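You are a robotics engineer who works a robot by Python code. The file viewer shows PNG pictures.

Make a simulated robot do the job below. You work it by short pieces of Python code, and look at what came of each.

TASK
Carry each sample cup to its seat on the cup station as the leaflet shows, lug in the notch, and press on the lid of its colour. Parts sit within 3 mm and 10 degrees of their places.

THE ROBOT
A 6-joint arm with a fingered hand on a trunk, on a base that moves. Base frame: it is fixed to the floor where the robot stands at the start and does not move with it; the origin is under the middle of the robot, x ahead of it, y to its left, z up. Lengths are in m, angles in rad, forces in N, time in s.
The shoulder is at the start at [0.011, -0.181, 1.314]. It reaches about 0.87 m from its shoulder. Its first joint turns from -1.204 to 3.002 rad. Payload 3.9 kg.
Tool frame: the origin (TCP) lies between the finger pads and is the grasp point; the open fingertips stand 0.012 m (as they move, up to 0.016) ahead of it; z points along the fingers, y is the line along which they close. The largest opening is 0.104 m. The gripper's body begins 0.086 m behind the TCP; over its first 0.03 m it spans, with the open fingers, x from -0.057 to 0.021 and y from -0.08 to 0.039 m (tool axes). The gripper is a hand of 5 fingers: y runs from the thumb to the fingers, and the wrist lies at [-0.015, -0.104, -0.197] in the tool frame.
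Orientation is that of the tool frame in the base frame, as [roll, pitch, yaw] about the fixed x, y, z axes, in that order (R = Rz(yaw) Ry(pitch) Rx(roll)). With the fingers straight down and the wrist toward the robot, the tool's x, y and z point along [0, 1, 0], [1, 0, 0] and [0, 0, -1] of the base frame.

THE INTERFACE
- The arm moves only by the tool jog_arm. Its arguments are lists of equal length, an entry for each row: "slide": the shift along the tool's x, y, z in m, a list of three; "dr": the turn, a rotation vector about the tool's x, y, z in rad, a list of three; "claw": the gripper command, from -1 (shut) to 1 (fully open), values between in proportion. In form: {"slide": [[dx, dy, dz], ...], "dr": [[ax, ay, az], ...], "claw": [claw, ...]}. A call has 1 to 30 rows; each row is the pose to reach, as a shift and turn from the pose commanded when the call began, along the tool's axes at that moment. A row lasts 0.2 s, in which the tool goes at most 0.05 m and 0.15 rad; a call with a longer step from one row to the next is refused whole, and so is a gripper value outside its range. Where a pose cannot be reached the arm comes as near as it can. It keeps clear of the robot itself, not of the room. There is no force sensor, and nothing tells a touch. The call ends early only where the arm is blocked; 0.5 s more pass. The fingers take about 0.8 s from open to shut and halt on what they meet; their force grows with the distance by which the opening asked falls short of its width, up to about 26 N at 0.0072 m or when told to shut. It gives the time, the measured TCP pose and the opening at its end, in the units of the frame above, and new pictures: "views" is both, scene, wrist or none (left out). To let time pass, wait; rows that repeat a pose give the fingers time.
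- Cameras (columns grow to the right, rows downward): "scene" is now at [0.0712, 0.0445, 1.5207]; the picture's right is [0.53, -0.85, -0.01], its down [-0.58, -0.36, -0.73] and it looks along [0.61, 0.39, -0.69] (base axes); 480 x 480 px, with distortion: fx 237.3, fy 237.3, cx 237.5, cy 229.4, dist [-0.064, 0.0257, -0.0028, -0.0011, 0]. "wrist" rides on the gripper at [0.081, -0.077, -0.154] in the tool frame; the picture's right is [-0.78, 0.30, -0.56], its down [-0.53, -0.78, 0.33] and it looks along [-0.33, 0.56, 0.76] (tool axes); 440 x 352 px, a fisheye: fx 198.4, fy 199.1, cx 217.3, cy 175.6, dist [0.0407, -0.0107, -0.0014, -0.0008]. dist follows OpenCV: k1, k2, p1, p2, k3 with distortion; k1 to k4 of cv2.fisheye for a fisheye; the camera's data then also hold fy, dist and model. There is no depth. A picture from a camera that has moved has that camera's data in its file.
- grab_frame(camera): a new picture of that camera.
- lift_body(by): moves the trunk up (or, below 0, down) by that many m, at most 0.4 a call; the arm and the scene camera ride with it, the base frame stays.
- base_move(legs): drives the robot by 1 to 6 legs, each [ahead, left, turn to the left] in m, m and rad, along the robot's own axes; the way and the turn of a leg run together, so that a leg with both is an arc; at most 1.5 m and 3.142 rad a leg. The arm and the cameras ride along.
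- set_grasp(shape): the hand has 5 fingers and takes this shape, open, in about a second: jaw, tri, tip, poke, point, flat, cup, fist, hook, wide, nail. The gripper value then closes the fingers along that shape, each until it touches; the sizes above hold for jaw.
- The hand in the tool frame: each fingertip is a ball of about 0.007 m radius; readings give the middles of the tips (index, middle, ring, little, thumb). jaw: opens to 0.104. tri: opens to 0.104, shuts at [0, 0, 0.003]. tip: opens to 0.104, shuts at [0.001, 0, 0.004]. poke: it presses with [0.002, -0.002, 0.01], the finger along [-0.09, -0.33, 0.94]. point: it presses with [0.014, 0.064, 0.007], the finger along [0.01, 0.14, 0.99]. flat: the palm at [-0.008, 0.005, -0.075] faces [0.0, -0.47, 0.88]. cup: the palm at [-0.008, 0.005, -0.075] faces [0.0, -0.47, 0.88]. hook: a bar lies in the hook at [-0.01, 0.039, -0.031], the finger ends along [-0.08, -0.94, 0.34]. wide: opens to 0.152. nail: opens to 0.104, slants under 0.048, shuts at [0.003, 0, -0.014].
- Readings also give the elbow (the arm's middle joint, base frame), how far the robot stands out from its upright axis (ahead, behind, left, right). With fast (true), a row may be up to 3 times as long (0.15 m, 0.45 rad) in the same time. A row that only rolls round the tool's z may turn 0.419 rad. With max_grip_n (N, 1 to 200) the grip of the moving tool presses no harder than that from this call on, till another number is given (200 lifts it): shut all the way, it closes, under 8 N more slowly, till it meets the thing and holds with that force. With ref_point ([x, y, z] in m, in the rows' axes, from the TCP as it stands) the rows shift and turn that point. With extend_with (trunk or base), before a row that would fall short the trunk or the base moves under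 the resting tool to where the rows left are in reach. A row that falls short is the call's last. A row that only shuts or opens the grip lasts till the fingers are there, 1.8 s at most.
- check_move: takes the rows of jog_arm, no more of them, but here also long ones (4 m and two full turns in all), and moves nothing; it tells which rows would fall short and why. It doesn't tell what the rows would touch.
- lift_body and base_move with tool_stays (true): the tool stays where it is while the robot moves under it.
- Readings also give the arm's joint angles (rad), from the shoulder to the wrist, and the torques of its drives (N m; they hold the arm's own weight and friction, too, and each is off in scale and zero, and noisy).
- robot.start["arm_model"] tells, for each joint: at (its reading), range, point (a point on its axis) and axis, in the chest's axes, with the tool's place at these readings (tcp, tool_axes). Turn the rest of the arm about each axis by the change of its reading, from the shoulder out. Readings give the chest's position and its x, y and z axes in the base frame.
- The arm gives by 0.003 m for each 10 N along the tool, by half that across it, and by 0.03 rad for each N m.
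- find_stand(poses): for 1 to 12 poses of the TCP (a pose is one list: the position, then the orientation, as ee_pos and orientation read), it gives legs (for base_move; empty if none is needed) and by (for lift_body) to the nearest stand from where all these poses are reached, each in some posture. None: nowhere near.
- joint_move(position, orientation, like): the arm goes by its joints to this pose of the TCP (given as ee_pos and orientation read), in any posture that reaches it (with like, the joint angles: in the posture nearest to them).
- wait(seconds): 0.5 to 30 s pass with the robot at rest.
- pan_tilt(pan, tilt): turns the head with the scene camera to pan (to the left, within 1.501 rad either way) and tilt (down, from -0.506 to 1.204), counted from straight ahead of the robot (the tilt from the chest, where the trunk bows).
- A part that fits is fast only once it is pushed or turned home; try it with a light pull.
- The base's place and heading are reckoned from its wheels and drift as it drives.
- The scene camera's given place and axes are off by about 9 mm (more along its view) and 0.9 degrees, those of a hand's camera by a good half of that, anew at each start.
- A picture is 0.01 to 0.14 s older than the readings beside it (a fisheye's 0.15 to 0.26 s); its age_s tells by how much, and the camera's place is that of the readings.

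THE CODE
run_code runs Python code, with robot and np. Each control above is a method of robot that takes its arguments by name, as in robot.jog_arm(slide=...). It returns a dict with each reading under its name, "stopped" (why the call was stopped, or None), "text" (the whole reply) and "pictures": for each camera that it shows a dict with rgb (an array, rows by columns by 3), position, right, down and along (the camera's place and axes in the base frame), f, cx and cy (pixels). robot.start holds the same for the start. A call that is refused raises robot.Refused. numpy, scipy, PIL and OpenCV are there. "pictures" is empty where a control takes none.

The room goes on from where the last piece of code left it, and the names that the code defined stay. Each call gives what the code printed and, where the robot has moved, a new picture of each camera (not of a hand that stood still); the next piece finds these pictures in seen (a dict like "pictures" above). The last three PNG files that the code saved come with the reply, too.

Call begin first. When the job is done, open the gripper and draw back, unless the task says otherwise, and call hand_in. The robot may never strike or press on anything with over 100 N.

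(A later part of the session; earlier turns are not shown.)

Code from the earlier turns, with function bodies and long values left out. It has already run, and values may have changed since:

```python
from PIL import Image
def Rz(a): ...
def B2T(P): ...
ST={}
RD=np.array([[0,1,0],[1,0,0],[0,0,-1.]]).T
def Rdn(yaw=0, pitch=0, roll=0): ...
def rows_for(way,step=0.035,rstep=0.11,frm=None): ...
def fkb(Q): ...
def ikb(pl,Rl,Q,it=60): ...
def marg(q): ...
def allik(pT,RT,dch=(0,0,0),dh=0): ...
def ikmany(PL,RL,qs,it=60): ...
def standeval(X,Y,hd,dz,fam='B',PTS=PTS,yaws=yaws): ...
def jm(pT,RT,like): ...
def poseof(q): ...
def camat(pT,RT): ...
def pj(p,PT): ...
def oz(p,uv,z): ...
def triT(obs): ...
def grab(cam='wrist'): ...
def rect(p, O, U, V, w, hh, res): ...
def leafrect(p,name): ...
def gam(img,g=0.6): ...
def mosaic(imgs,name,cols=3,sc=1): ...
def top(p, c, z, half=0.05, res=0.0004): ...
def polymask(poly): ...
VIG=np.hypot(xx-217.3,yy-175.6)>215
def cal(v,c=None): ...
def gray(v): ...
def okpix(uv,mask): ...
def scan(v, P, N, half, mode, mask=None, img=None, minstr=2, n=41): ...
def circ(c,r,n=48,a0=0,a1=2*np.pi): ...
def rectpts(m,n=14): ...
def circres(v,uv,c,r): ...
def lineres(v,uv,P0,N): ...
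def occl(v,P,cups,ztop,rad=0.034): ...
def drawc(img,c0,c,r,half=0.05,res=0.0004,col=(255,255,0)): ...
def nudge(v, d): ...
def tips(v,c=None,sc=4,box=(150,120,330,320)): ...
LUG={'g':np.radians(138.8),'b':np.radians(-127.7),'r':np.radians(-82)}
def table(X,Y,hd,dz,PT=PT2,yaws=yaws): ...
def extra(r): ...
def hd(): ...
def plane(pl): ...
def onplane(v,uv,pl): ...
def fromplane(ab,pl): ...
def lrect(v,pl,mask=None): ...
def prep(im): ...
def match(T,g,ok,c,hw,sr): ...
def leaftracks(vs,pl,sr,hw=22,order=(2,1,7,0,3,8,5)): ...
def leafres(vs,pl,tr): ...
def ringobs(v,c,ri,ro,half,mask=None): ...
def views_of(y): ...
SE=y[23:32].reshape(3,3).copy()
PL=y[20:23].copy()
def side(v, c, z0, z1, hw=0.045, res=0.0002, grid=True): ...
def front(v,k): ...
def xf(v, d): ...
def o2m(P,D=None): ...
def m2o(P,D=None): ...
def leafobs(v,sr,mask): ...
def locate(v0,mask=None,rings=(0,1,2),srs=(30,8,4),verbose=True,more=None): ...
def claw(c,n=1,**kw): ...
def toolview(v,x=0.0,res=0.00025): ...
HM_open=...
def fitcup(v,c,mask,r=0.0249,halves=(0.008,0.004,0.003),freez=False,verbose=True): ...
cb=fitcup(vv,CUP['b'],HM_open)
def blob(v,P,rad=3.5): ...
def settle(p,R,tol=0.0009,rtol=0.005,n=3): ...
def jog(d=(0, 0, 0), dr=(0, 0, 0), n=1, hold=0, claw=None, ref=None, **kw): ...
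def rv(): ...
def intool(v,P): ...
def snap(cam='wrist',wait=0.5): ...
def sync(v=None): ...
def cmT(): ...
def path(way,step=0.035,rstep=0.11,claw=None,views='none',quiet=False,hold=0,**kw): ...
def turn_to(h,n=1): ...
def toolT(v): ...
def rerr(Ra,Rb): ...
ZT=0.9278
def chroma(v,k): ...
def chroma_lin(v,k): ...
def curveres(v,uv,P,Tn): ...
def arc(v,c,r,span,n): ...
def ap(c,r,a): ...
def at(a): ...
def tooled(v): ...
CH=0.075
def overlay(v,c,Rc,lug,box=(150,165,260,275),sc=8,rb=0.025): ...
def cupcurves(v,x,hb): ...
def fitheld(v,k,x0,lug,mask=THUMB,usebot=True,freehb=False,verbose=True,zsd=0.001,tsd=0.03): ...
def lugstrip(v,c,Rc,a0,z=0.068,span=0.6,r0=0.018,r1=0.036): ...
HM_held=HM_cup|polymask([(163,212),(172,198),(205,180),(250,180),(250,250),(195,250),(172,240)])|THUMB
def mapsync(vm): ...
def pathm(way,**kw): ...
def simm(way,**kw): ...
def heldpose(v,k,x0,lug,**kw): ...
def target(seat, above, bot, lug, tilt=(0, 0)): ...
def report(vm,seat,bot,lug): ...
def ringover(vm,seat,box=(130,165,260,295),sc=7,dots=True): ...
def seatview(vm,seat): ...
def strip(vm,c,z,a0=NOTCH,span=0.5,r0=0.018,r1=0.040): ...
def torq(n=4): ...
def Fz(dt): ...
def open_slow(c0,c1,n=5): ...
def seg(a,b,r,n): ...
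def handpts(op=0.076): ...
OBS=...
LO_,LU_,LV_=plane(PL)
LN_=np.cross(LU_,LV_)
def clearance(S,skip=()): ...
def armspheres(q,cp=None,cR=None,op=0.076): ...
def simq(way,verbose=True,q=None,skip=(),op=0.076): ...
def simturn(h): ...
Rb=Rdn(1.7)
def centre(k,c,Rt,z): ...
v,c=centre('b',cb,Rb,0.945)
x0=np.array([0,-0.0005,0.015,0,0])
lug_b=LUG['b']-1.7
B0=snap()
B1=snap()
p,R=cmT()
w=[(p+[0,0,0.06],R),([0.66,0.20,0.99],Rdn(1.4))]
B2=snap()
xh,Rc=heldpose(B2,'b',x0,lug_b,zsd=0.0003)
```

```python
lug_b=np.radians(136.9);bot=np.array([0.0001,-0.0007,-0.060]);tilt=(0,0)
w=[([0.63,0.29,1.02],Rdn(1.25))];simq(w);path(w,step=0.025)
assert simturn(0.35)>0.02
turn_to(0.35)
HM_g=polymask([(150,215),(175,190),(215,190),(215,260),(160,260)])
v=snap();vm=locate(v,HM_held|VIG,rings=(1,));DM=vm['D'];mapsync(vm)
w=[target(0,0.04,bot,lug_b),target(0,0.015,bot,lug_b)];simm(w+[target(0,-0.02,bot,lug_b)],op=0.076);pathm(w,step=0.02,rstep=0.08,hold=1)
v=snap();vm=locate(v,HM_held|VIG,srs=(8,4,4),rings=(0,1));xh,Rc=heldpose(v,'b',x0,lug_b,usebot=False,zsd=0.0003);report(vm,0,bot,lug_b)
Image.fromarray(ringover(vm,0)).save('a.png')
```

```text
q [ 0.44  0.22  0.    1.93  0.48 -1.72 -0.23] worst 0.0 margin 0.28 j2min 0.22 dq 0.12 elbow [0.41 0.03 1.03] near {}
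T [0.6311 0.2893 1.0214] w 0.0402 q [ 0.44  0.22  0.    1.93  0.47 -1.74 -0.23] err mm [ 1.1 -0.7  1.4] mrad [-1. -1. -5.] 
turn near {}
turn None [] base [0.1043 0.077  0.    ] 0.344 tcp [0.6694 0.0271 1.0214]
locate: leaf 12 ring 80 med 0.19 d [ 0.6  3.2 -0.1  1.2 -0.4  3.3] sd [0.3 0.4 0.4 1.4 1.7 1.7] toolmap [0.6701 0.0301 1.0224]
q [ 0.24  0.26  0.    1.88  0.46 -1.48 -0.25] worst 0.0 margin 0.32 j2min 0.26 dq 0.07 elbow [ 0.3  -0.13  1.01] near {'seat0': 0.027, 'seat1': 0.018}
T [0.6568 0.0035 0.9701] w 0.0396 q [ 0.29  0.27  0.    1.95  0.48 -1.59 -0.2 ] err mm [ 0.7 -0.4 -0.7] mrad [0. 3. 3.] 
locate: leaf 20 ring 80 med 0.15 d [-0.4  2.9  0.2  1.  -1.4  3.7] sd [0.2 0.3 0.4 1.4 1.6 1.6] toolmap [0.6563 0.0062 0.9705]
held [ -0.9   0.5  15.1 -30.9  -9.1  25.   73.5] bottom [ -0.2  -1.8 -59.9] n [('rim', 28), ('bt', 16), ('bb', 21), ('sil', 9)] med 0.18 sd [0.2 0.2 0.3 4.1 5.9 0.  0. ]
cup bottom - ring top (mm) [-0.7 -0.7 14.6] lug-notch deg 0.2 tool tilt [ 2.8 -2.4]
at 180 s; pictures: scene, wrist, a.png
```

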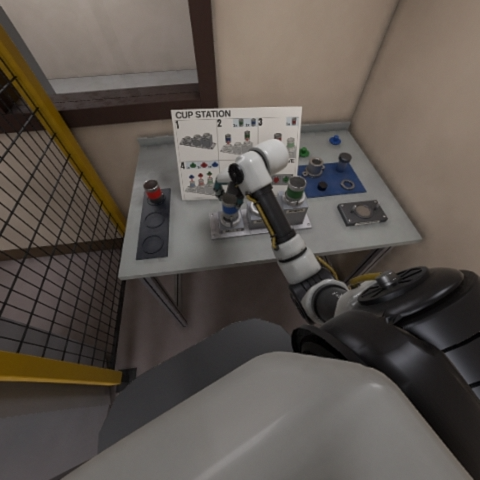

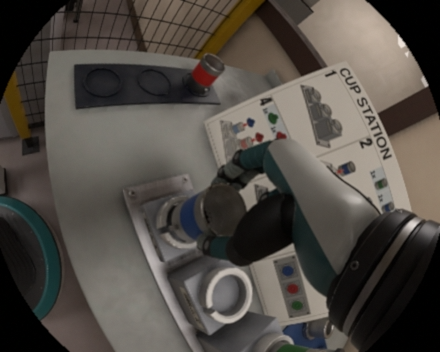

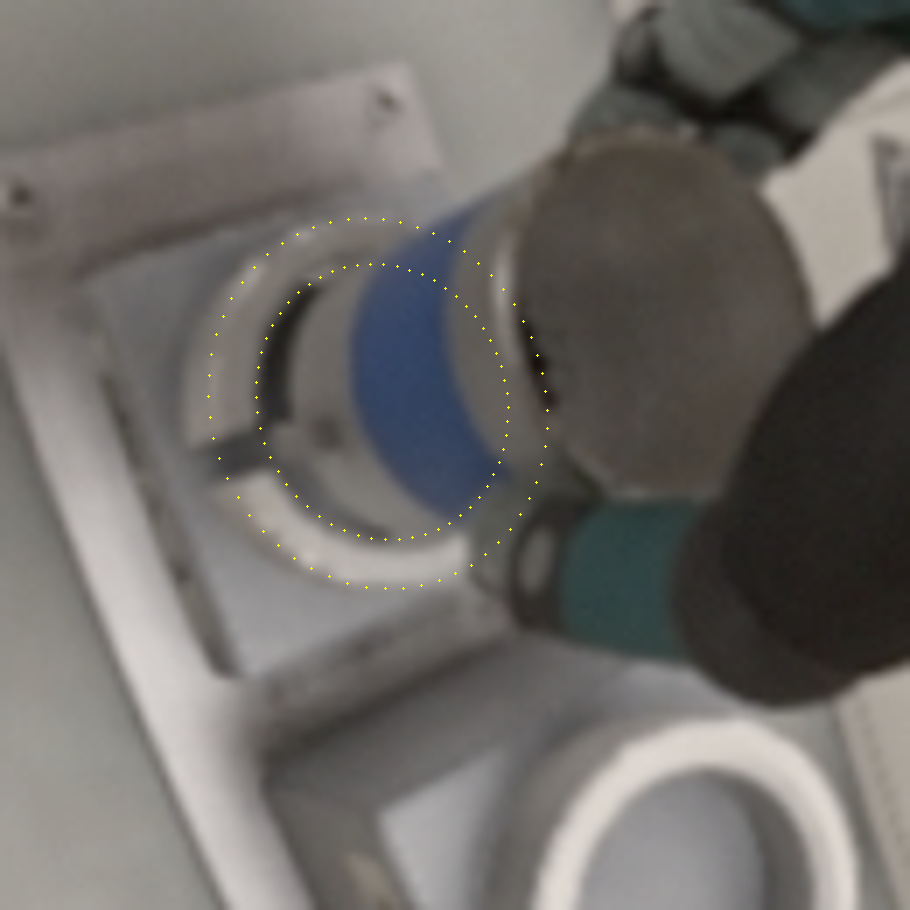

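```python
bot=np.array([-0.0003,-0.0018,-0.060]);tilt=(-0.022,0)
DM=vm['D'];mapsync(vm)
pathm([target(0,0.003,bot,lug_b,tilt)],step=0.006,hold=1)
v=snap();vm=locate(v,HM_held|VIG,srs=(6,4),rings=(0,1));xh,Rc=heldpose(v,'b',x0,lug_b,usebot=False,zsd=0.0003);report(vm,0,bot,lug_b);print(v['tips'][[0,1,4]].ravel())
mosaic([ringover(vm,0,dots=False),seatview(vm,0)],'a.png',2,1)
mosaic([strip(vm,SE[0],SE[0][2]+dz) for dz in (0,0.006,0.023)],'b.png',3,1)
```

```text
T [0.6565 0.0055 0.9594] w 0.0404 q [ 0.28  0.26  0.    1.92  0.48 -1.56 -0.21] err mm [-1.2  1.3  0.5] mrad [-4. -3. -4.] 
locate: leaf 22 ring 78 med 0.17 d [ 0.2  3.5 -0.7  1.5  0.3  1.6] sd [0.2 0.3 0.4 1.4 1.5 1.7] toolmap [0.6572 0.0087 0.959 ]
held [ -0.7   0.6  15.  -32.3  -8.8  25.   73.5] bottom [ -0.   -1.9 -60. ] n [('rim', 29), ('bt', 16), ('bb', 21), ('sil', 8)] med 0.15 sd [0.2 0.2 0.3 4.2 5.5 0.  0. ]
cup bottom - ring top (mm) [0.2 1.2 3.1] lug-notch deg -0.4 tool tilt [ 10.6 -11.8]
[ 0.0092  0.028   0.0039 -0.0089  0.0283  0.0032  0.0008 -0.0315  0.0031]
at 182 s; pictures: scene, wrist, a.png, b.png
```

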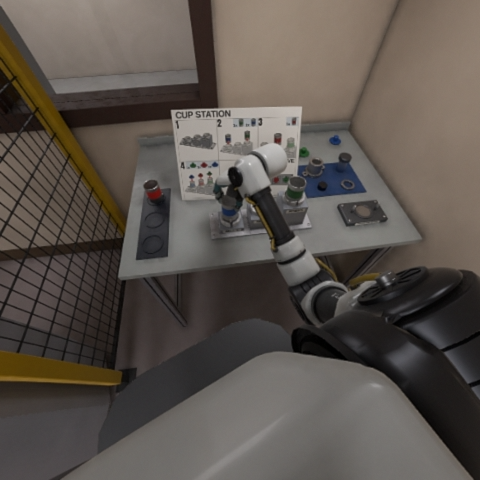

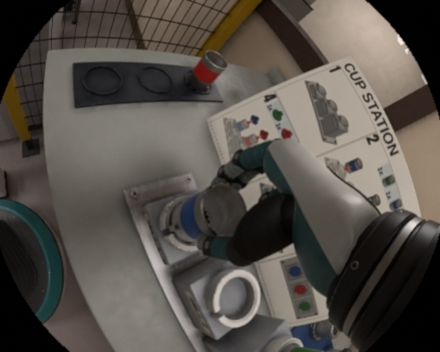

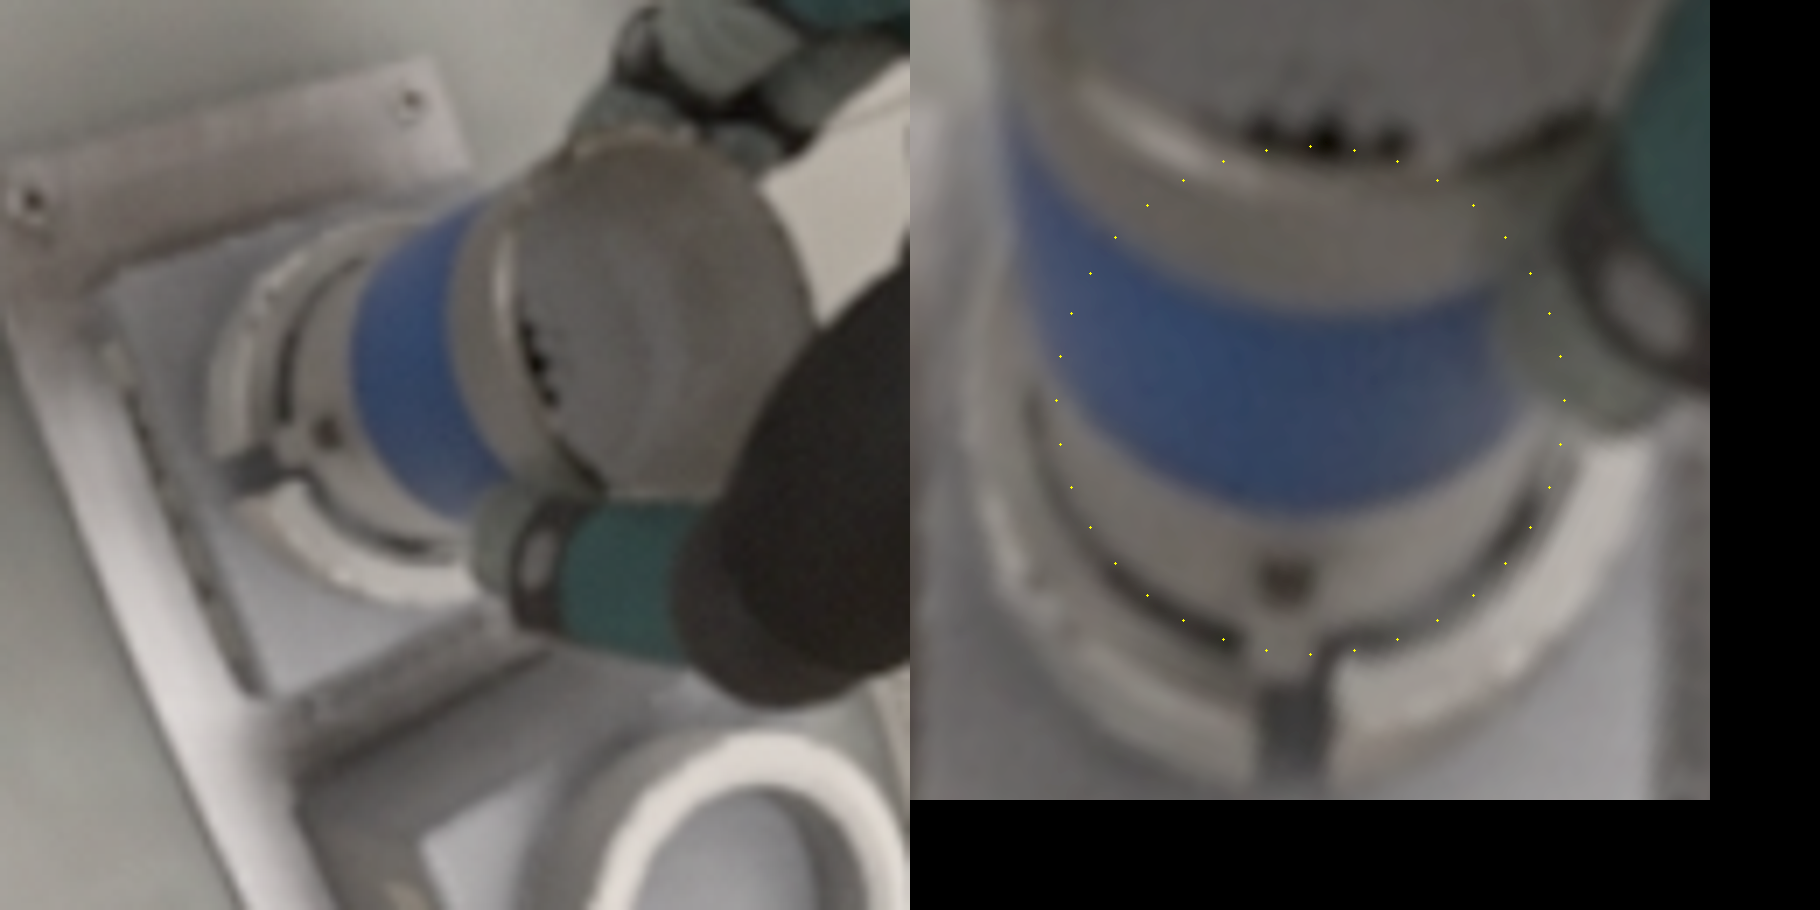

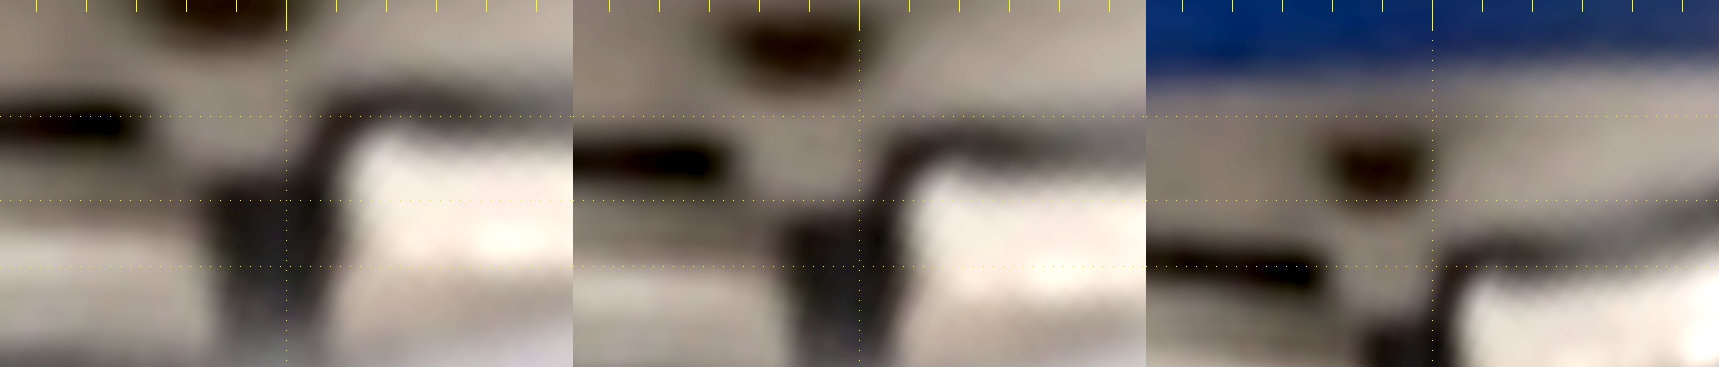

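```python
lug_b-=np.radians(1.0)
DM=vm['D'];mapsync(vm)
pathm([target(0,0.002,bot,lug_b,tilt)],step=0.002,hold=1)
t0=torq(3);ims=[]
def insert(seat,k,lug,levels,rings,fmax=4):
    global vm,xh
    for ab in levels:
        pathm([target(seat,ab,bot,lug,tilt)],step=0.002,hold=1,quiet=True)
        v=snap();vm=locate(v,HM_held|VIG,srs=(5,4),rings=rings,verbose=False);xh,Rc=heldpose(v,k,x0,lug,usebot=False,zsd=0.0005);print(ab,end=' ');report(vm,seat,bot,lug)
        F=Fz(torq(2)-t0);print('   F',np.round(F[0],1),round(F[1],1))
        ims.append(ringover(vm,seat,dots=False,sc=5))
        if F[1]>fmax: break
insert(0,'b',lug_b,(-0.002,-0.007,-0.013,-0.018,-0.0205),(1,))
mosaic(ims,'a.png',3,0.9)
```

```text
T [0.6573 0.0027 0.9586] w 0.0397 q [ 0.28  0.29  0.    1.92  0.52 -1.55 -0.22] err mm [ 0.2 -1.   0.7] mrad [ 6. -2.  3.] 
held [ -1.    0.3  15.1 -24.4 -18.1  25.   73.5] bottom [  0.4  -1.5 -59.8] n [('rim', 26), ('bt', 16), ('bb', 21), ('sil', 7)] med 0.15 sd [0.3 0.2 0.4 4.  5.7 0.  0. ]
-0.002 cup bottom - ring top (mm) [ 0.  -0.6 -2.1] lug-notch deg 0.1 tool tilt [ 11.  -21.7]
   F [ 0.7 -0.2 -0.1] 0.2
held [ -0.8  -0.1  15.2 -26.6 -16.1  25.   73.5] bottom [  0.4  -2.1 -59.8] n [('rim', 23), ('bt', 16), ('bb', 21), ('sil', 8)] med 0.15 sd [0.3 0.2 0.4 3.7 5.5 0.  0. ]
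-0.007 cup bottom - ring top (mm) [-0.1 -0.2 -7.1] lug-notch deg 0.1 tool tilt [ 11.3 -21.7]
   F [ 1.  -0.2 -0.4] 0.1
held [ -0.7   0.   15.1 -24.4 -16.2  25.   73.5] bottom [  0.5  -1.8 -59.8] n [('rim', 26), ('bt', 15), ('bb', 21), ('sil', 8)] med 0.12 sd [0.3 0.2 0.4 3.6 5.4 0.  0. ]
-0.013 cup bottom - ring top (mm) [  0.1   0.6 -13.1] lug-notch deg 0.1 tool tilt [ 11.6 -22. ]
   F [ 1.3  0.3 -0.8] -0.1
held [ -0.7   0.4  15.2 -39.7 -16.6  25.   73.5] bottom [  0.6  -2.6 -59.7] n [('rim', 27), ('bt', 15), ('bb', 20), ('sil', 7)] med 0.14 sd [0.3 0.2 0.4 3.7 5.5 0.  0. ]
-0.018 cup bottom - ring top (mm) [  0.9   0.7 -16.9] lug-notch deg 0.1 tool tilt [ 10.9 -21.3]
   F [1.3 1.1 1.8] 2.6
held [ -0.1   0.5  15.2 -44.1  -3.3  25.   73.5] bottom [  0.1  -2.8 -59.7] n [('rim', 24), ('bt', 15), ('bb', 20), ('sil', 8)] med 0.12 sd [0.3 0.2 0.4 4.2 5.6 0.  0. ]
-0.0205 cup bottom - ring top (mm) [  0.7  -0.1 -17.7] lug-notch deg 0.2 tool tilt [  7.3 -22.8]
   F [1.4 1.5 5.9] 6.9
at 196 s; pictures: scene, wrist, a.png
```

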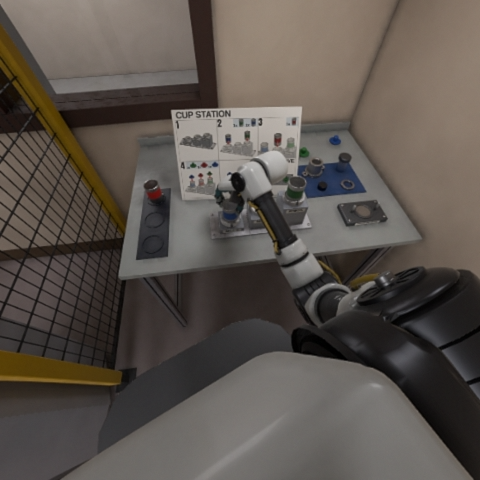

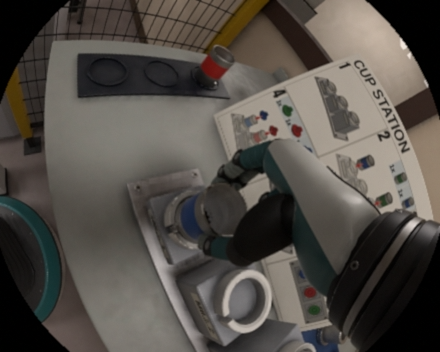

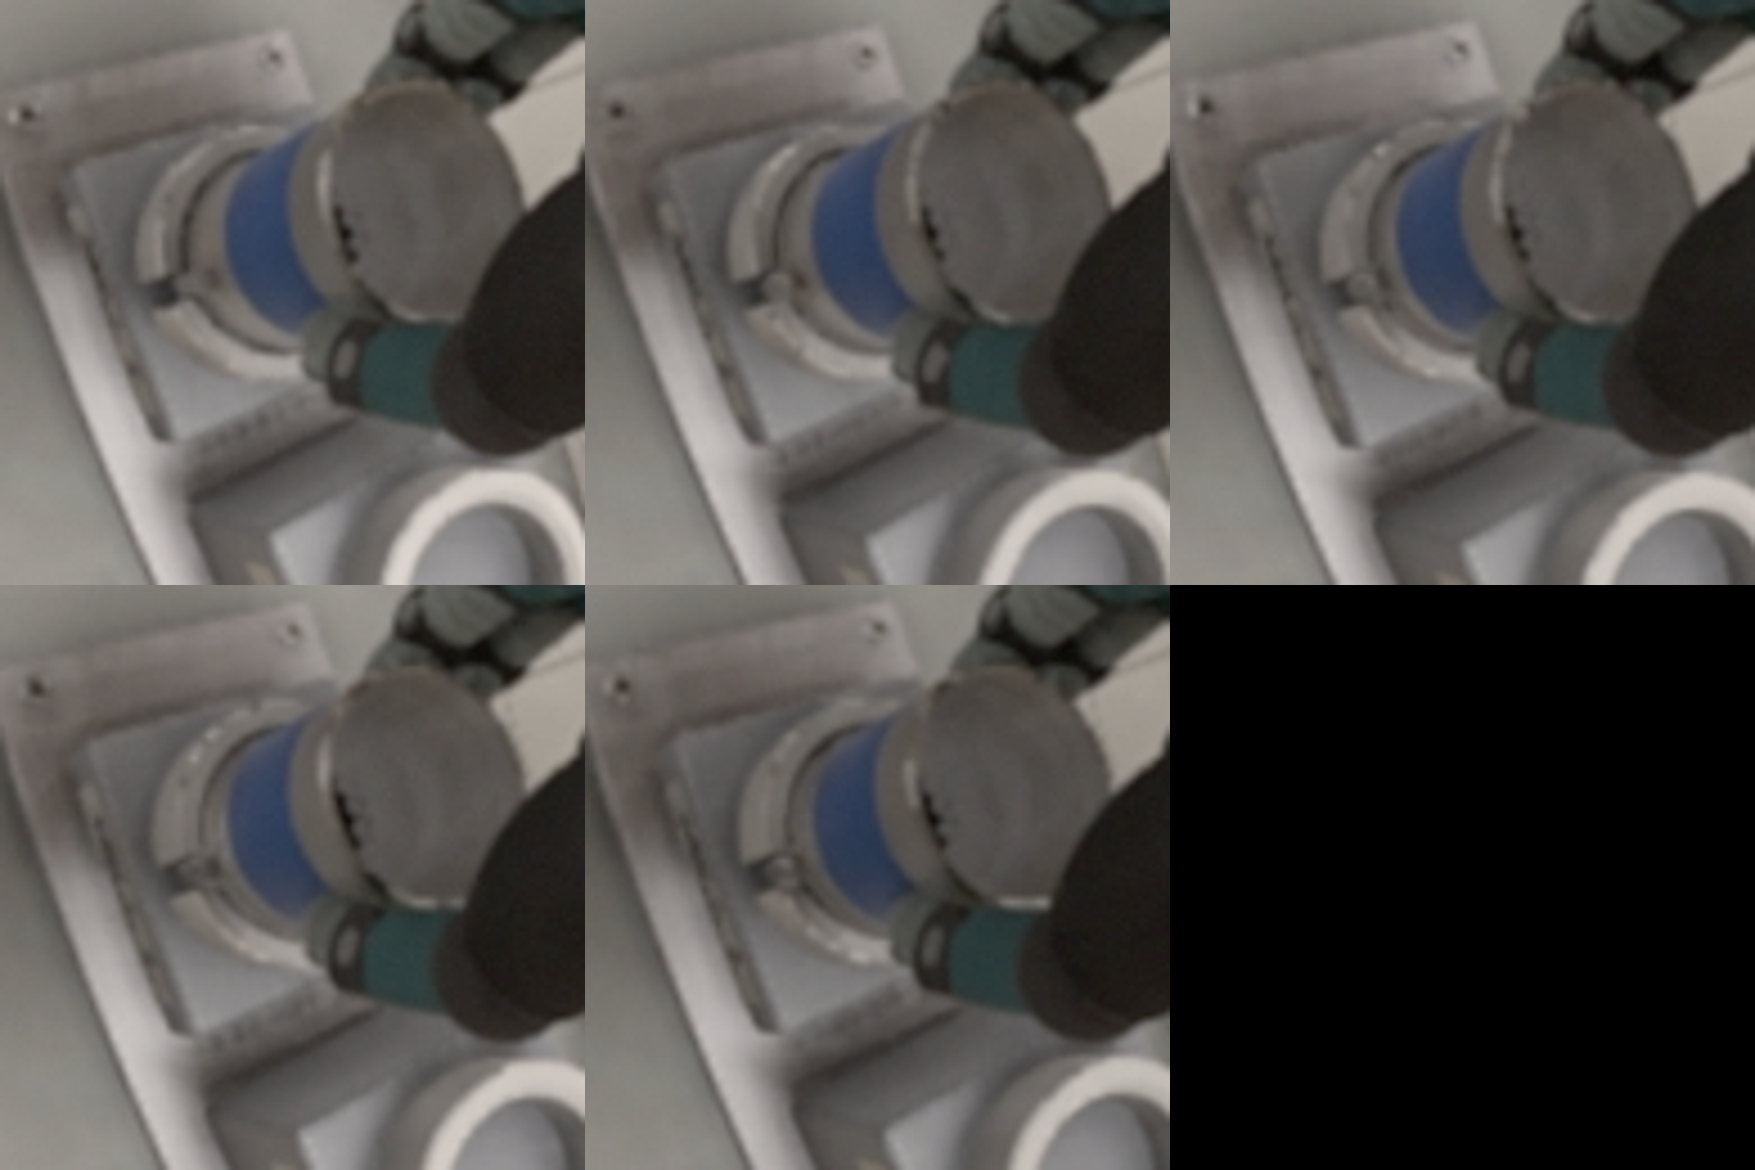

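```python
pathm([target(0,-0.0175,bot,lug_b,tilt)],step=0.002,hold=1)
open_slow(-0.15,0.45)
p,R=cmT();path([(p+[0,0,0.05],R)],step=0.012)
OBS['blue']=('cyl',SE[0][:2],0.027,0.954)
K1=snap();K1m=locate(K1,HM_held|VIG,srs=(5,4),rings=(1,))
w=[([0.67,-0.02,1.06],Rdn(0.6)),([0.72,-0.10,1.07],Rdn(0.6))];simq(w);path(w)
K2=snap();K2m=locate(K2,HM_open|VIG,srs=(5,4),rings=(1,))
for vm_,k,s_ in [(K1m,'b',0),(K2m,'b',0)]:
    fitheld(vm_,k,np.r_[SE[s_]+[0,0,0.057],0,0],0,mask=HM_open|VIG,usebot=False,zsd=0.005,tsd=0.005);print(SE[s_])
mosaic([gam(K1['rgb'],0.7)[160:310,120:270],gam(K2['rgb'],0.7)[130:352,40:260]],'a.png',2,4)
```

```text
T [0.6575 0.003  0.9383] w 0.0396 q [ 0.26  0.28  0.    1.88  0.51 -1.49 -0.24] err mm [ 0.4 -0.6 -0.1] mrad [ 6. -4.  2.] 
w 0.0765 []
T [0.6578 0.0036 0.9871] w 0.0765 q [ 0.32  0.31  0.    1.96  0.55 -1.62 -0.18] err mm [ 0.7 -0.1 -1.3] mrad [ 5. -4.  1.] 
locate: leaf 17 ring 75 med 0.21 d [-0.3  2.9  0.8  1.  -0.9  0.8] sd [0.2 0.3 0.4 1.4 1.6 1.6] toolmap [0.6584 0.0059 0.9877]
q [ 0.48  0.67  0.    1.83  0.81 -1.59 -0.04] worst 0.0 margin 0.24 j2min 0.34 dq 0.09 elbow [ 0.38 -0.23  1.1 ] near {'blue': 0.042}
T [ 0.7211 -0.1006  1.0713] w 0.0765 q [ 0.49  0.66  0.    1.83  0.81 -1.61 -0.04] err mm [ 1.1 -0.6  1.3] mrad [3. 5. 4.] 
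locate: leaf 37 ring 80 med 0.08 d [ 0.   1.7  0.3  0.5 -0.6  3.1] sd [0.3 0.2 0.4 1.3 1.8 0.9] toolmap [ 0.7211 -0.0989  1.0718]
held [656.6   6.6 955.5  -5.2 -11.6  25.   73.5] bottom [657.5   6.2 880.5] n [('rim', 59), ('bt', 20), ('bb', 25), ('sil', 6), ('sil', 5)] med 0.18 sd [0.2 0.1 0.5 3.1 3.1 0.  0. ]
[0.6574 0.0066 0.8958]
held [657.3   4.1 960.4   2.8   2.8  25.   73.5] bottom [657.1   4.3 885.4] n [('rim', 60), ('bt', 18), ('bb', 25)] med 0.17 sd [0.2 0.2 0.8 3.5 3.8 0.  0. ]
[0.6574 0.0066 0.8958]
at 203 s; pictures: scene, wrist, a.png
```

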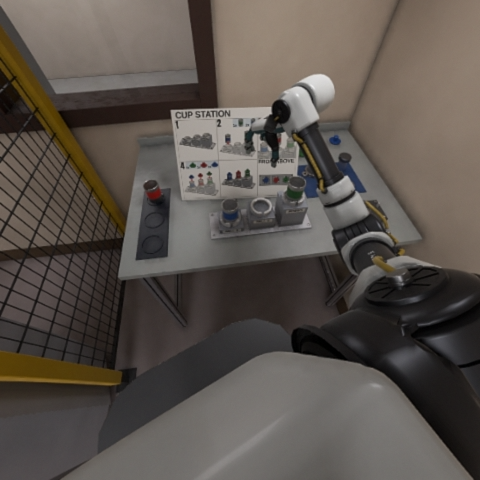

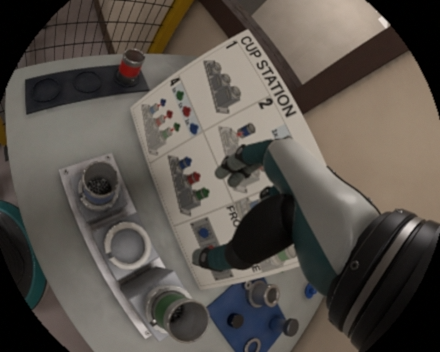

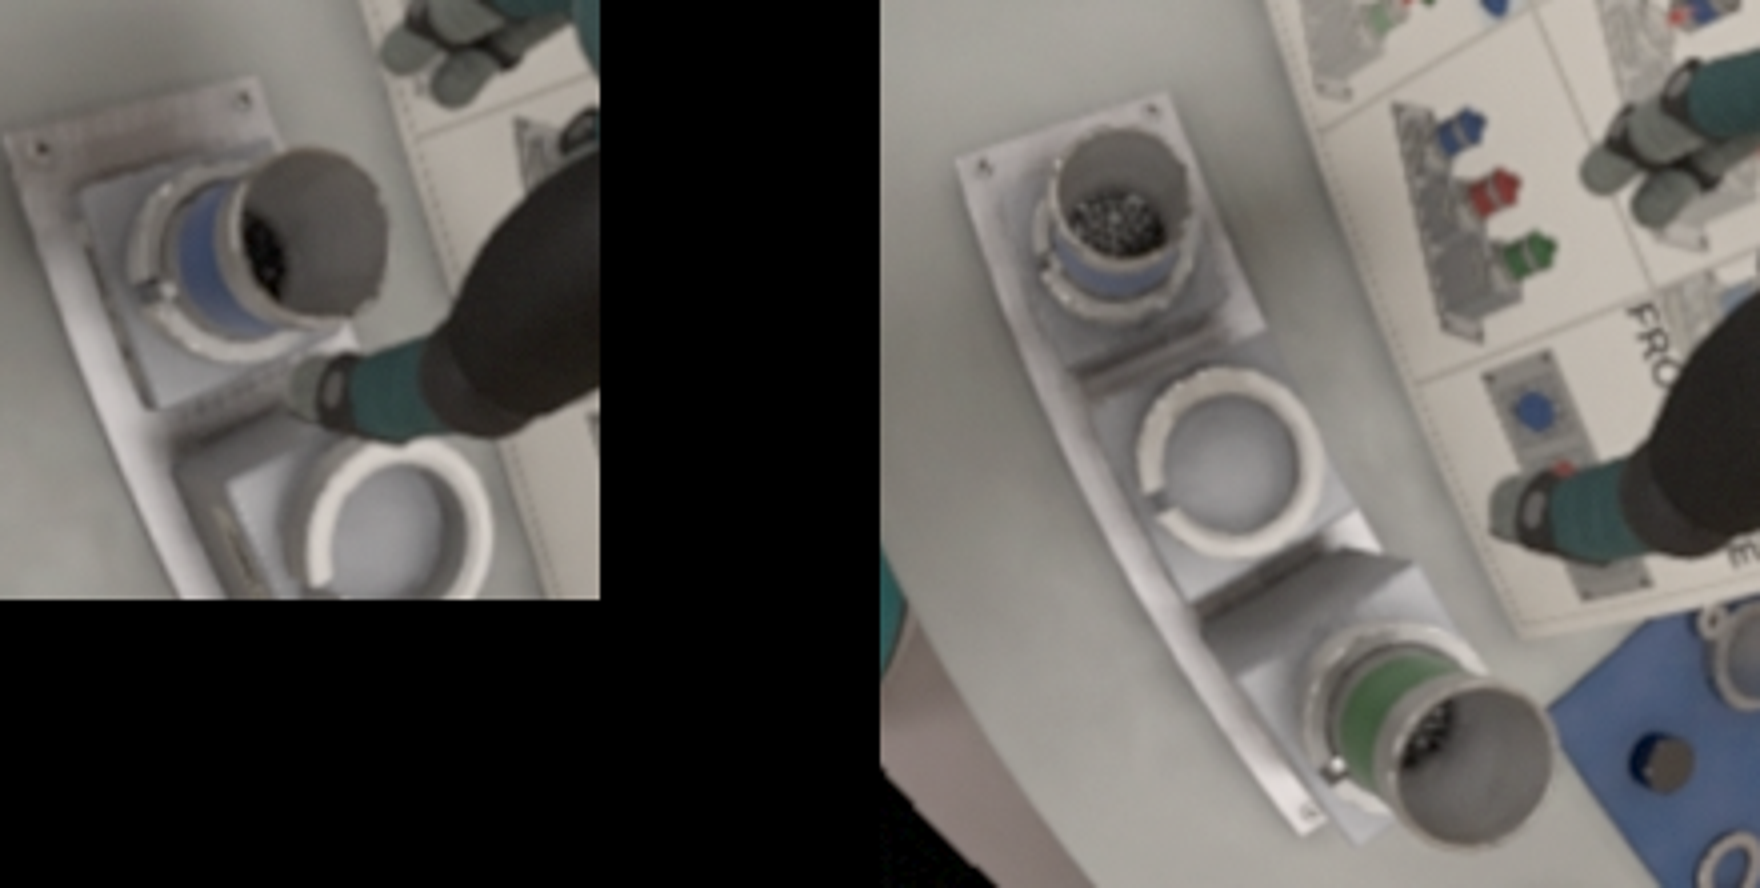

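```python
OBS['blue']=('cyl',SE[0][:2],0.027,0.956)
w=[([0.67,0.0,1.06],Rdn(0.5))];simq(w);path(w)
assert simturn(0.8)>0.03
turn_to(0.8)
cr=np.array([0.817,0.259,ZT])
for yw in (1.0,1.2,1.4,1.6,1.9):
    print(yw,end=' ');simq([([0.78,0.28,0.99],Rdn(yw)),([0.817,0.259,0.96],Rdn(yw)),([0.817,0.259,0.913],Rdn(yw))],skip=('red',))
for yw in (0.3,0.5,1.5):
    print(yw,end=' ');simq([([0.7,0.26,0.97],Rdn(yw)),([0.616,0.262,0.95],Rdn(yw)),([0.616,0.262,0.913],Rdn(yw))],skip=('red',))
for yw in (0.0,0.3,1.5,1.7):
    print(yw,end=' ');simq([([0.7,0.26,0.97],Rdn(yw)),([0.716,0.261,0.95],Rdn(yw)),([0.716,0.261,0.913],Rdn(yw))],skip=('red',))
```

```text
q [ 0.46  0.23  0.    2.01  0.33 -1.81  0.  ] worst 0.0 margin 0.2 j2min 0.23 dq 0.12 elbow [ 0.36 -0.1   1.04] near {}
T [ 0.6703 -0.0026  1.0624] w 0.0765 q [ 0.47  0.24  0.    2.02  0.34 -1.82  0.  ] err mm [ 0.3 -2.6  2.4] mrad [4. 3. 2.] 
turn near {}
turn None [] base [0.1053 0.0774 0.    ] 0.8 tcp [0.6467 0.2578 1.0609]
1.0 q [ 0.72  0.36  0.    1.01  0.53 -1.15 -0.42] worst 0.0 margin 0.26 j2min 0.27 dq 0.12 elbow [0.48 0.04 1.1 ] near {'table': 0.049}
1.2 q [ 0.8   0.38  0.    0.89  0.67 -1.19 -0.69] worst 0.0 margin 0.26 j2min 0.28 dq 0.14 elbow [0.5  0.05 1.12] near {'leaf': 0.038, 'table': 0.049}
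1.4 q [ 0.93  0.39  0.    0.66  0.76 -1.23 -0.98] worst 0.0 margin 0.26 j2min 0.29 dq 0.18 elbow [0.52 0.06 1.15] near {'leaf': 0.026, 'table': 0.049}
1.6 q [ 1.32  0.38  0.    0.03  0.76 -1.14 -1.46] worst 0.0139 margin 0.0 j2min 0.3 dq 0.32 elbow [0.53 0.08 1.19] near {'leaf': 0.03}
1.9 q [ 1.03  0.38  0.    0.53  0.81 -1.54 -1.49] worst 0.051 margin 0.25 j2min 0.3 dq 0.35 elbow [0.54 0.1  1.26] near {'leaf': 0.043}
0.3 q [ 0.21 -0.12  0.    1.78 -0.42 -1.4   0.44] worst 0.0 margin 0.24 j2min -0.13 dq 0.09 elbow [0.28 0.06 1.  ] near {'table': 0.049}
0.5 q [ 0.19 -0.06  0.    1.83 -0.24 -1.4   0.26] worst 0.0 margin 0.26 j2min -0.07 dq 0.08 elbow [0.29 0.04 1.  ] near {'table': 0.049}
1.5 q [ 0.26  0.28  0.    1.81  0.67 -1.5  -0.55] worst 0.0 margin 0.26 j2min 0.28 dq 0.13 elbow [ 0.39 -0.02  1.02] near {'table': 0.049}
0.0 q [ 0.45  0.03  0.    1.41 -0.43 -1.39  0.77] worst 0.0 margin 0.22 j2min 0.0 dq 0.1 elbow [0.37 0.08 1.03] near {'table': 0.049}
0.3 q [ 0.4   0.09  0.    1.5  -0.21 -1.33  0.48] worst 0.0 margin 0.24 j2min 0.08 dq 0.09 elbow [0.37 0.05 1.02] near {'table': 0.049}
1.5 q [ 0.51  0.38  0.    1.39  0.79 -1.43 -0.72] worst 0.0 margin 0.26 j2min 0.29 dq 0.13 elbow [0.45 0.   1.06] near {'table': 0.049}
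1.7 q [ 0.59  0.39  0.    1.28  0.88 -1.51 -0.94] worst 0.0 margin 0.25 j2min 0.29 dq 0.13 elbow [0.47 0.01 1.08] near {'table': 0.049}
at 206 s; pictures: scene, wrist
```

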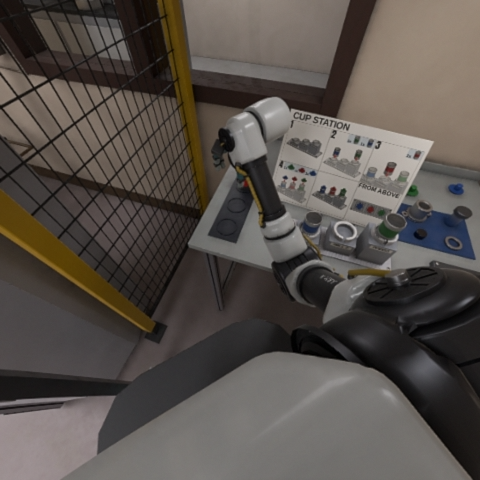

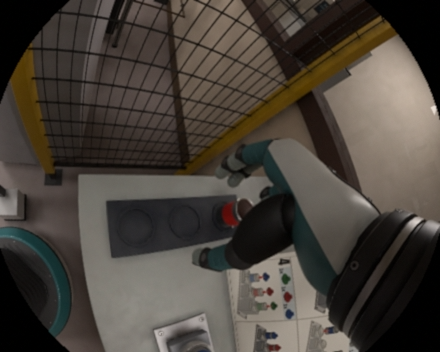

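```python
Rr=Rdn(1.1)
w=[([0.80,0.265,0.985],Rr)];simq(w);path(w,hold=1)
v,c=centre('r',cr,Rr,0.945)
xh,Rc=fitheld(tooled(v),'r',np.array([0,0,ZT-0.945,0,0]),0,mask=HM_open,usebot=False,zsd=0.0003,tsd=0.003)
mid=c+[-0.1003,0.0026,0]
vv=cal(v)
mosaic([overlay(tooled(v),xh[:3],Rc,np.radians(-85)-1.1),drawc(gam(top(vv,mid,0.856,0.044,0.0001),0.5),mid,mid,0.033,0.044,0.0001)],'a.png',2,1)
```

```text
q [ 0.73  0.39  0.    1.22  0.58 -1.38 -0.41] worst 0.0 margin 0.27 j2min 0.29 dq 0.15 elbow [0.49 0.04 1.11] near {'red': 0.045}
T [0.8001 0.2605 0.9851] w 0.0765 q [ 0.72  0.39  0.    1.25  0.58 -1.39 -0.4 ] err mm [ 0.1 -4.5  0.1] mrad [ 4.  2. -1.] 
cup [0.8162 0.2564 0.9278] n 45 med 0.1
T [0.8167 0.2577 0.9444] w 0.0765 q [ 0.74  0.38  0.    1.08  0.58 -1.27 -0.49] err mm [ 0.5  1.3 -0.6] mrad [-4.  2.  0.] 
cup [0.816  0.2571 0.9278] n 47 med 0.26
cup in tool [ 0.0002 -0.0003  0.0168] rot [-0.0058  0.0001 -0.0001]
held [ -0.4  -0.2 -17.   -0.3  -0.1  25.   73.5] bottom [ -0.4  -0.2 -92. ] n [('rim', 45), ('bt', 21), ('bb', 25), ('sil', 11), ('sil', 12)] med 0.16 sd [0.1 0.1 0.2 2.4 2.3 0.  0. ]
at 210 s; pictures: scene, wrist, a.png
```

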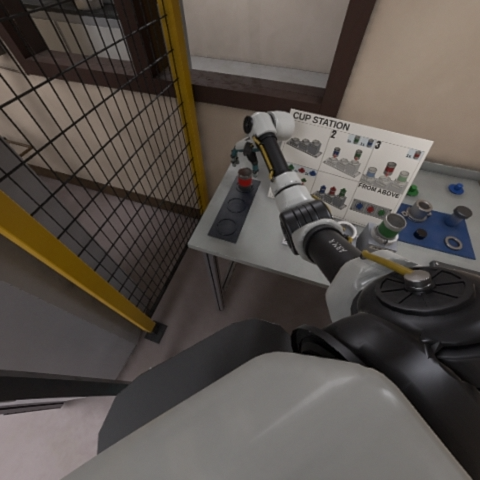

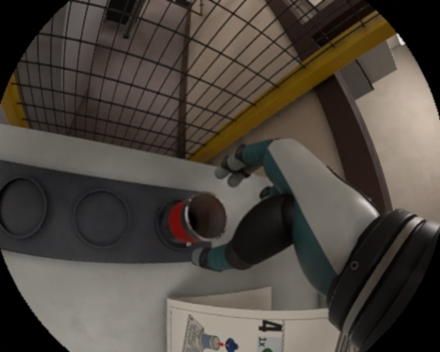

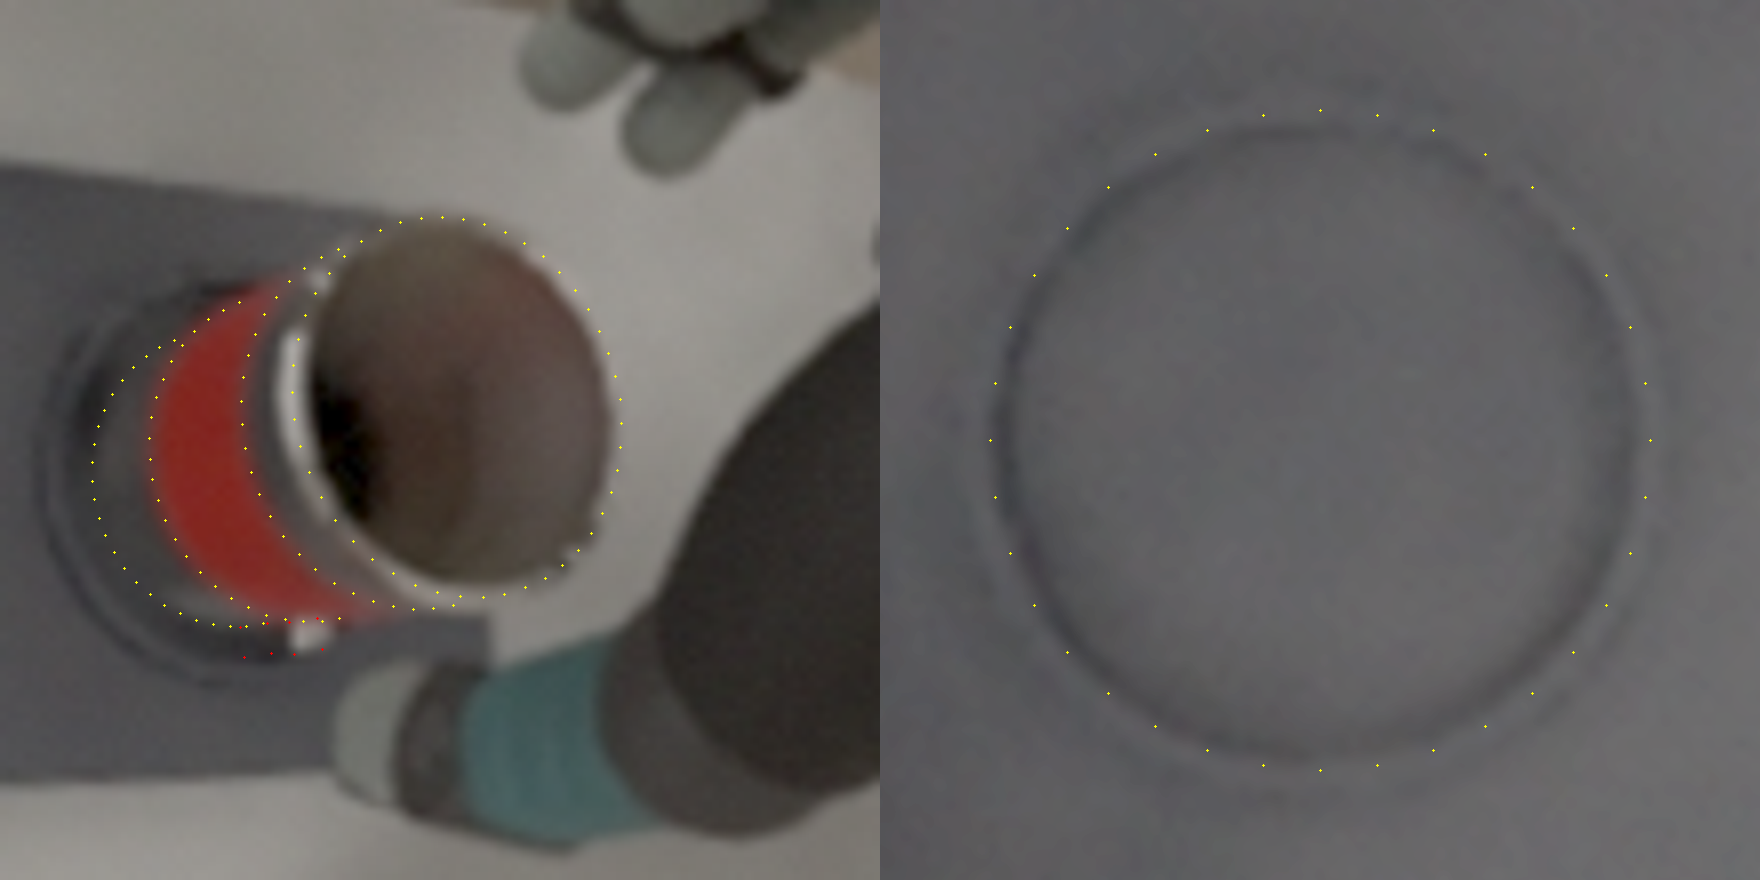

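```python
sync(v);path([(np.r_[c[:2],0.913],Rr)],step=0.01,hold=1)
lug_r=np.radians(-85)-1.1
claw(0.15);claw(-1,max_grip_n=7);claw(-1,max_grip_n=15)
v=snap();heldpose(v,'r',x0,lug_r,usebot=False,zsd=0.0003)
del OBS['red']
p,R=cmT();path([(p+[0,0,0.025],R)],step=0.008)
lw=np.radians(-85)-1.0
mid2=mid-0.002*np.array([np.cos(lw),np.sin(lw),0])
w=[(np.r_[mid2[:2],0.94],Rdn(0.1)),(np.r_[mid2[:2],0.925],Rdn(0.1))];simq(w);path(w,step=0.015,rstep=0.08,hold=1)
v=snap();xh,Rc=heldpose(v,'r',x0,lug_r,usebot=False,zsd=0.0003);vv=cal(v)
p,R=toolT(v);b=p+R@RD.T@(xh[:3]-Rc[:,2]*CH);print('bottom',b,'target',mid2)
mosaic([gam(v['rgb'])[165:285,140:260]],'a.png',1,7)
```

```text
T [0.8167 0.2564 0.9133] w 0.0765 q [ 0.74  0.37  0.    1.    0.59 -1.19 -0.53] err mm [ 0.7 -0.7  0.3] mrad [-4. -0.  0.] 
w 0.0579 tips [[0.0092, 0.0371, 0.0049], [-0.0091, 0.0375, 0.0028], [-0.0255, -0.007, -0.0553], [-0.0365, -0.0079, -0.0622], [0.0, -0.0368, 0.0024]] [] 
w 0.0452 tips [[0.0085, 0.0298, 0.0037], [-0.0098, 0.0302, 0.0043], [-0.0249, -0.0067, -0.0618], [-0.0362, -0.008, -0.0671], [-0.0005, -0.0306, 0.0033]] [] 
w 0.0431 tips [[0.0084, 0.0284, 0.0035], [-0.0089, 0.0289, 0.0036], [-0.0252, -0.0061, -0.0647], [-0.0368, -0.0055, -0.07], [-0.0004, -0.031, 0.0034]] [] 
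held [ 0.4  0.5 15.2 -4.9 -0.7 25.  73.5] bottom [  0.5   0.1 -59.8] n [('rim', 29), ('bt', 16), ('bb', 21), ('sil', 10)] med 0.11 sd [0.2 0.1 0.3 3.4 4.1 0.  0. ]
T [0.8179 0.2585 0.9388] w 0.0427 q [ 0.74  0.38  0.    1.06  0.58 -1.25 -0.5 ] err mm [1.9 1.4 0.8] mrad [-4. -0.  0.] 
q [ 0.44  0.05  0.    1.47 -0.36 -1.4   0.66] worst 0.0 margin 0.45 j2min 0.05 dq 0.13 elbow [0.37 0.07 1.03] near {}
T [0.7168 0.2615 0.926 ] w 0.0427 q [ 0.45  0.04  0.    1.47 -0.36 -1.4   0.66] err mm [-0.5  0.5  1. ] mrad [ 5.  5. -2.] 
held [  0.1   0.8  15.  -19.5  -8.4  25.   73.5] bottom [  0.7  -0.6 -59.9] n [('rim', 37), ('bt', 16), ('bb', 21), ('sil', 11)] med 0.11 sd [0.2 0.1 0.3 3.  3.9 0.  0. ]
bottom [0.7171 0.2618 0.8658] target [0.7173 0.2609 0.9278]
at 221 s; pictures: scene, wrist, a.png
```

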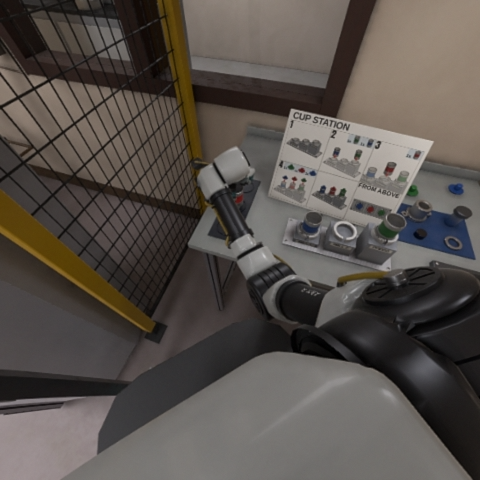

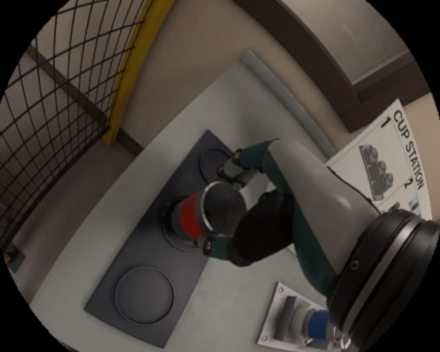

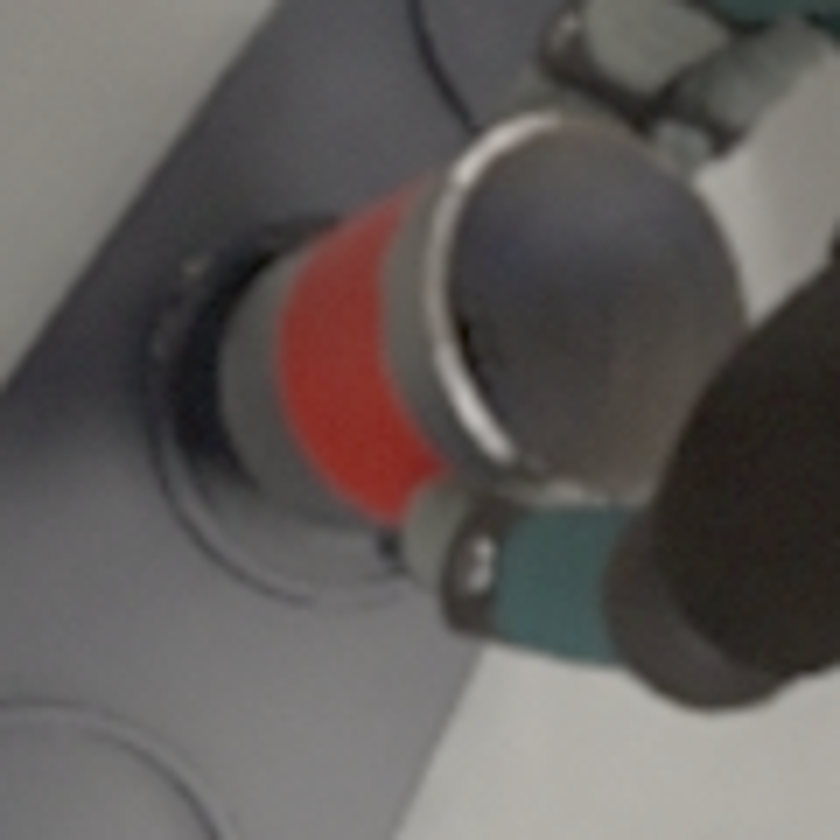

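```python
t0=torq(2)
p,R=cmT()
for z in (0.917,0.914,0.9125,0.911):
    path([(np.r_[p[:2],z],R)],step=0.003,hold=1,quiet=True);F=Fz(torq(2)-t0);print(z,B2T(ST['p']),np.round(F[0],1),round(F[1],1))
    if F[1]>2: break
open_slow(-0.15,0.45)
p,R=cmT();Rr=Rdn(1.35)
w=[(np.r_[p[:2],0.96],R),(np.r_[p[:2],0.97],Rr)];simq(w);path(w,step=0.015,hold=1)
v,c=centre('r',mid2,Rr,0.945)
xh,Rc=fitheld(tooled(v),'r',np.array([0,0,ZT-0.945,0,0]),0,mask=HM_open,usebot=False,zsd=0.0003,tsd=0.01)
lug_r=lw-1.35
mosaic([overlay(tooled(v),xh[:3],Rc,lug_r)],'a.png',1,1)
```

```text
0.917 [0.7176 0.2614 0.9179] [ 0.5  0.4 -0.6] -0.2
0.914 [0.7187 0.2618 0.9148] [ 0.3  0.4 -0.3] -0.1
0.9125 [0.7166 0.2617 0.9144] [-0.3  0.   1.9] 1.7
0.911 [0.7168 0.262  0.9141] [ 0.4 -0.4  3.5] 3.6
w 0.077 []
q [ 0.51  0.4   0.    1.56  0.72 -1.5  -0.48] worst 0.0 margin 0.46 j2min 0.05 dq 0.09 elbow [ 0.46 -0.    1.06] near {}
T [0.7174 0.2619 0.9703] w 0.0771 q [ 0.52  0.39  0.    1.57  0.7  -1.52 -0.48] err mm [0.1 0.9 0.3] mrad [-1.  1.  1.] 
cup [0.7176 0.2627 0.9278] n 60 med 0.2
T [0.7184 0.2624 0.9449] w 0.0771 q [ 0.5   0.37  0.    1.52  0.7  -1.46 -0.52] err mm [ 0.8 -0.4 -0.1] mrad [-3.  5.  4.] 
cup [0.718  0.2638 0.9278] n 46 med 0.35
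cup in tool [0.0001 0.0006 0.0173] rot [0.0011 0.0023 0.0066]
held [ -0.1  -0.4 -16.8  -5.9   1.6  25.   73.5] bottom [ -0.2  -0.8 -91.8] n [('rim', 46), ('bt', 22), ('bb', 25), ('sil', 11), ('sil', 10)] med 0.22 sd [0.1 0.2 0.3 3.9 3.8 0.  0. ]
at 236 s; pictures: scene, wrist, a.png
```

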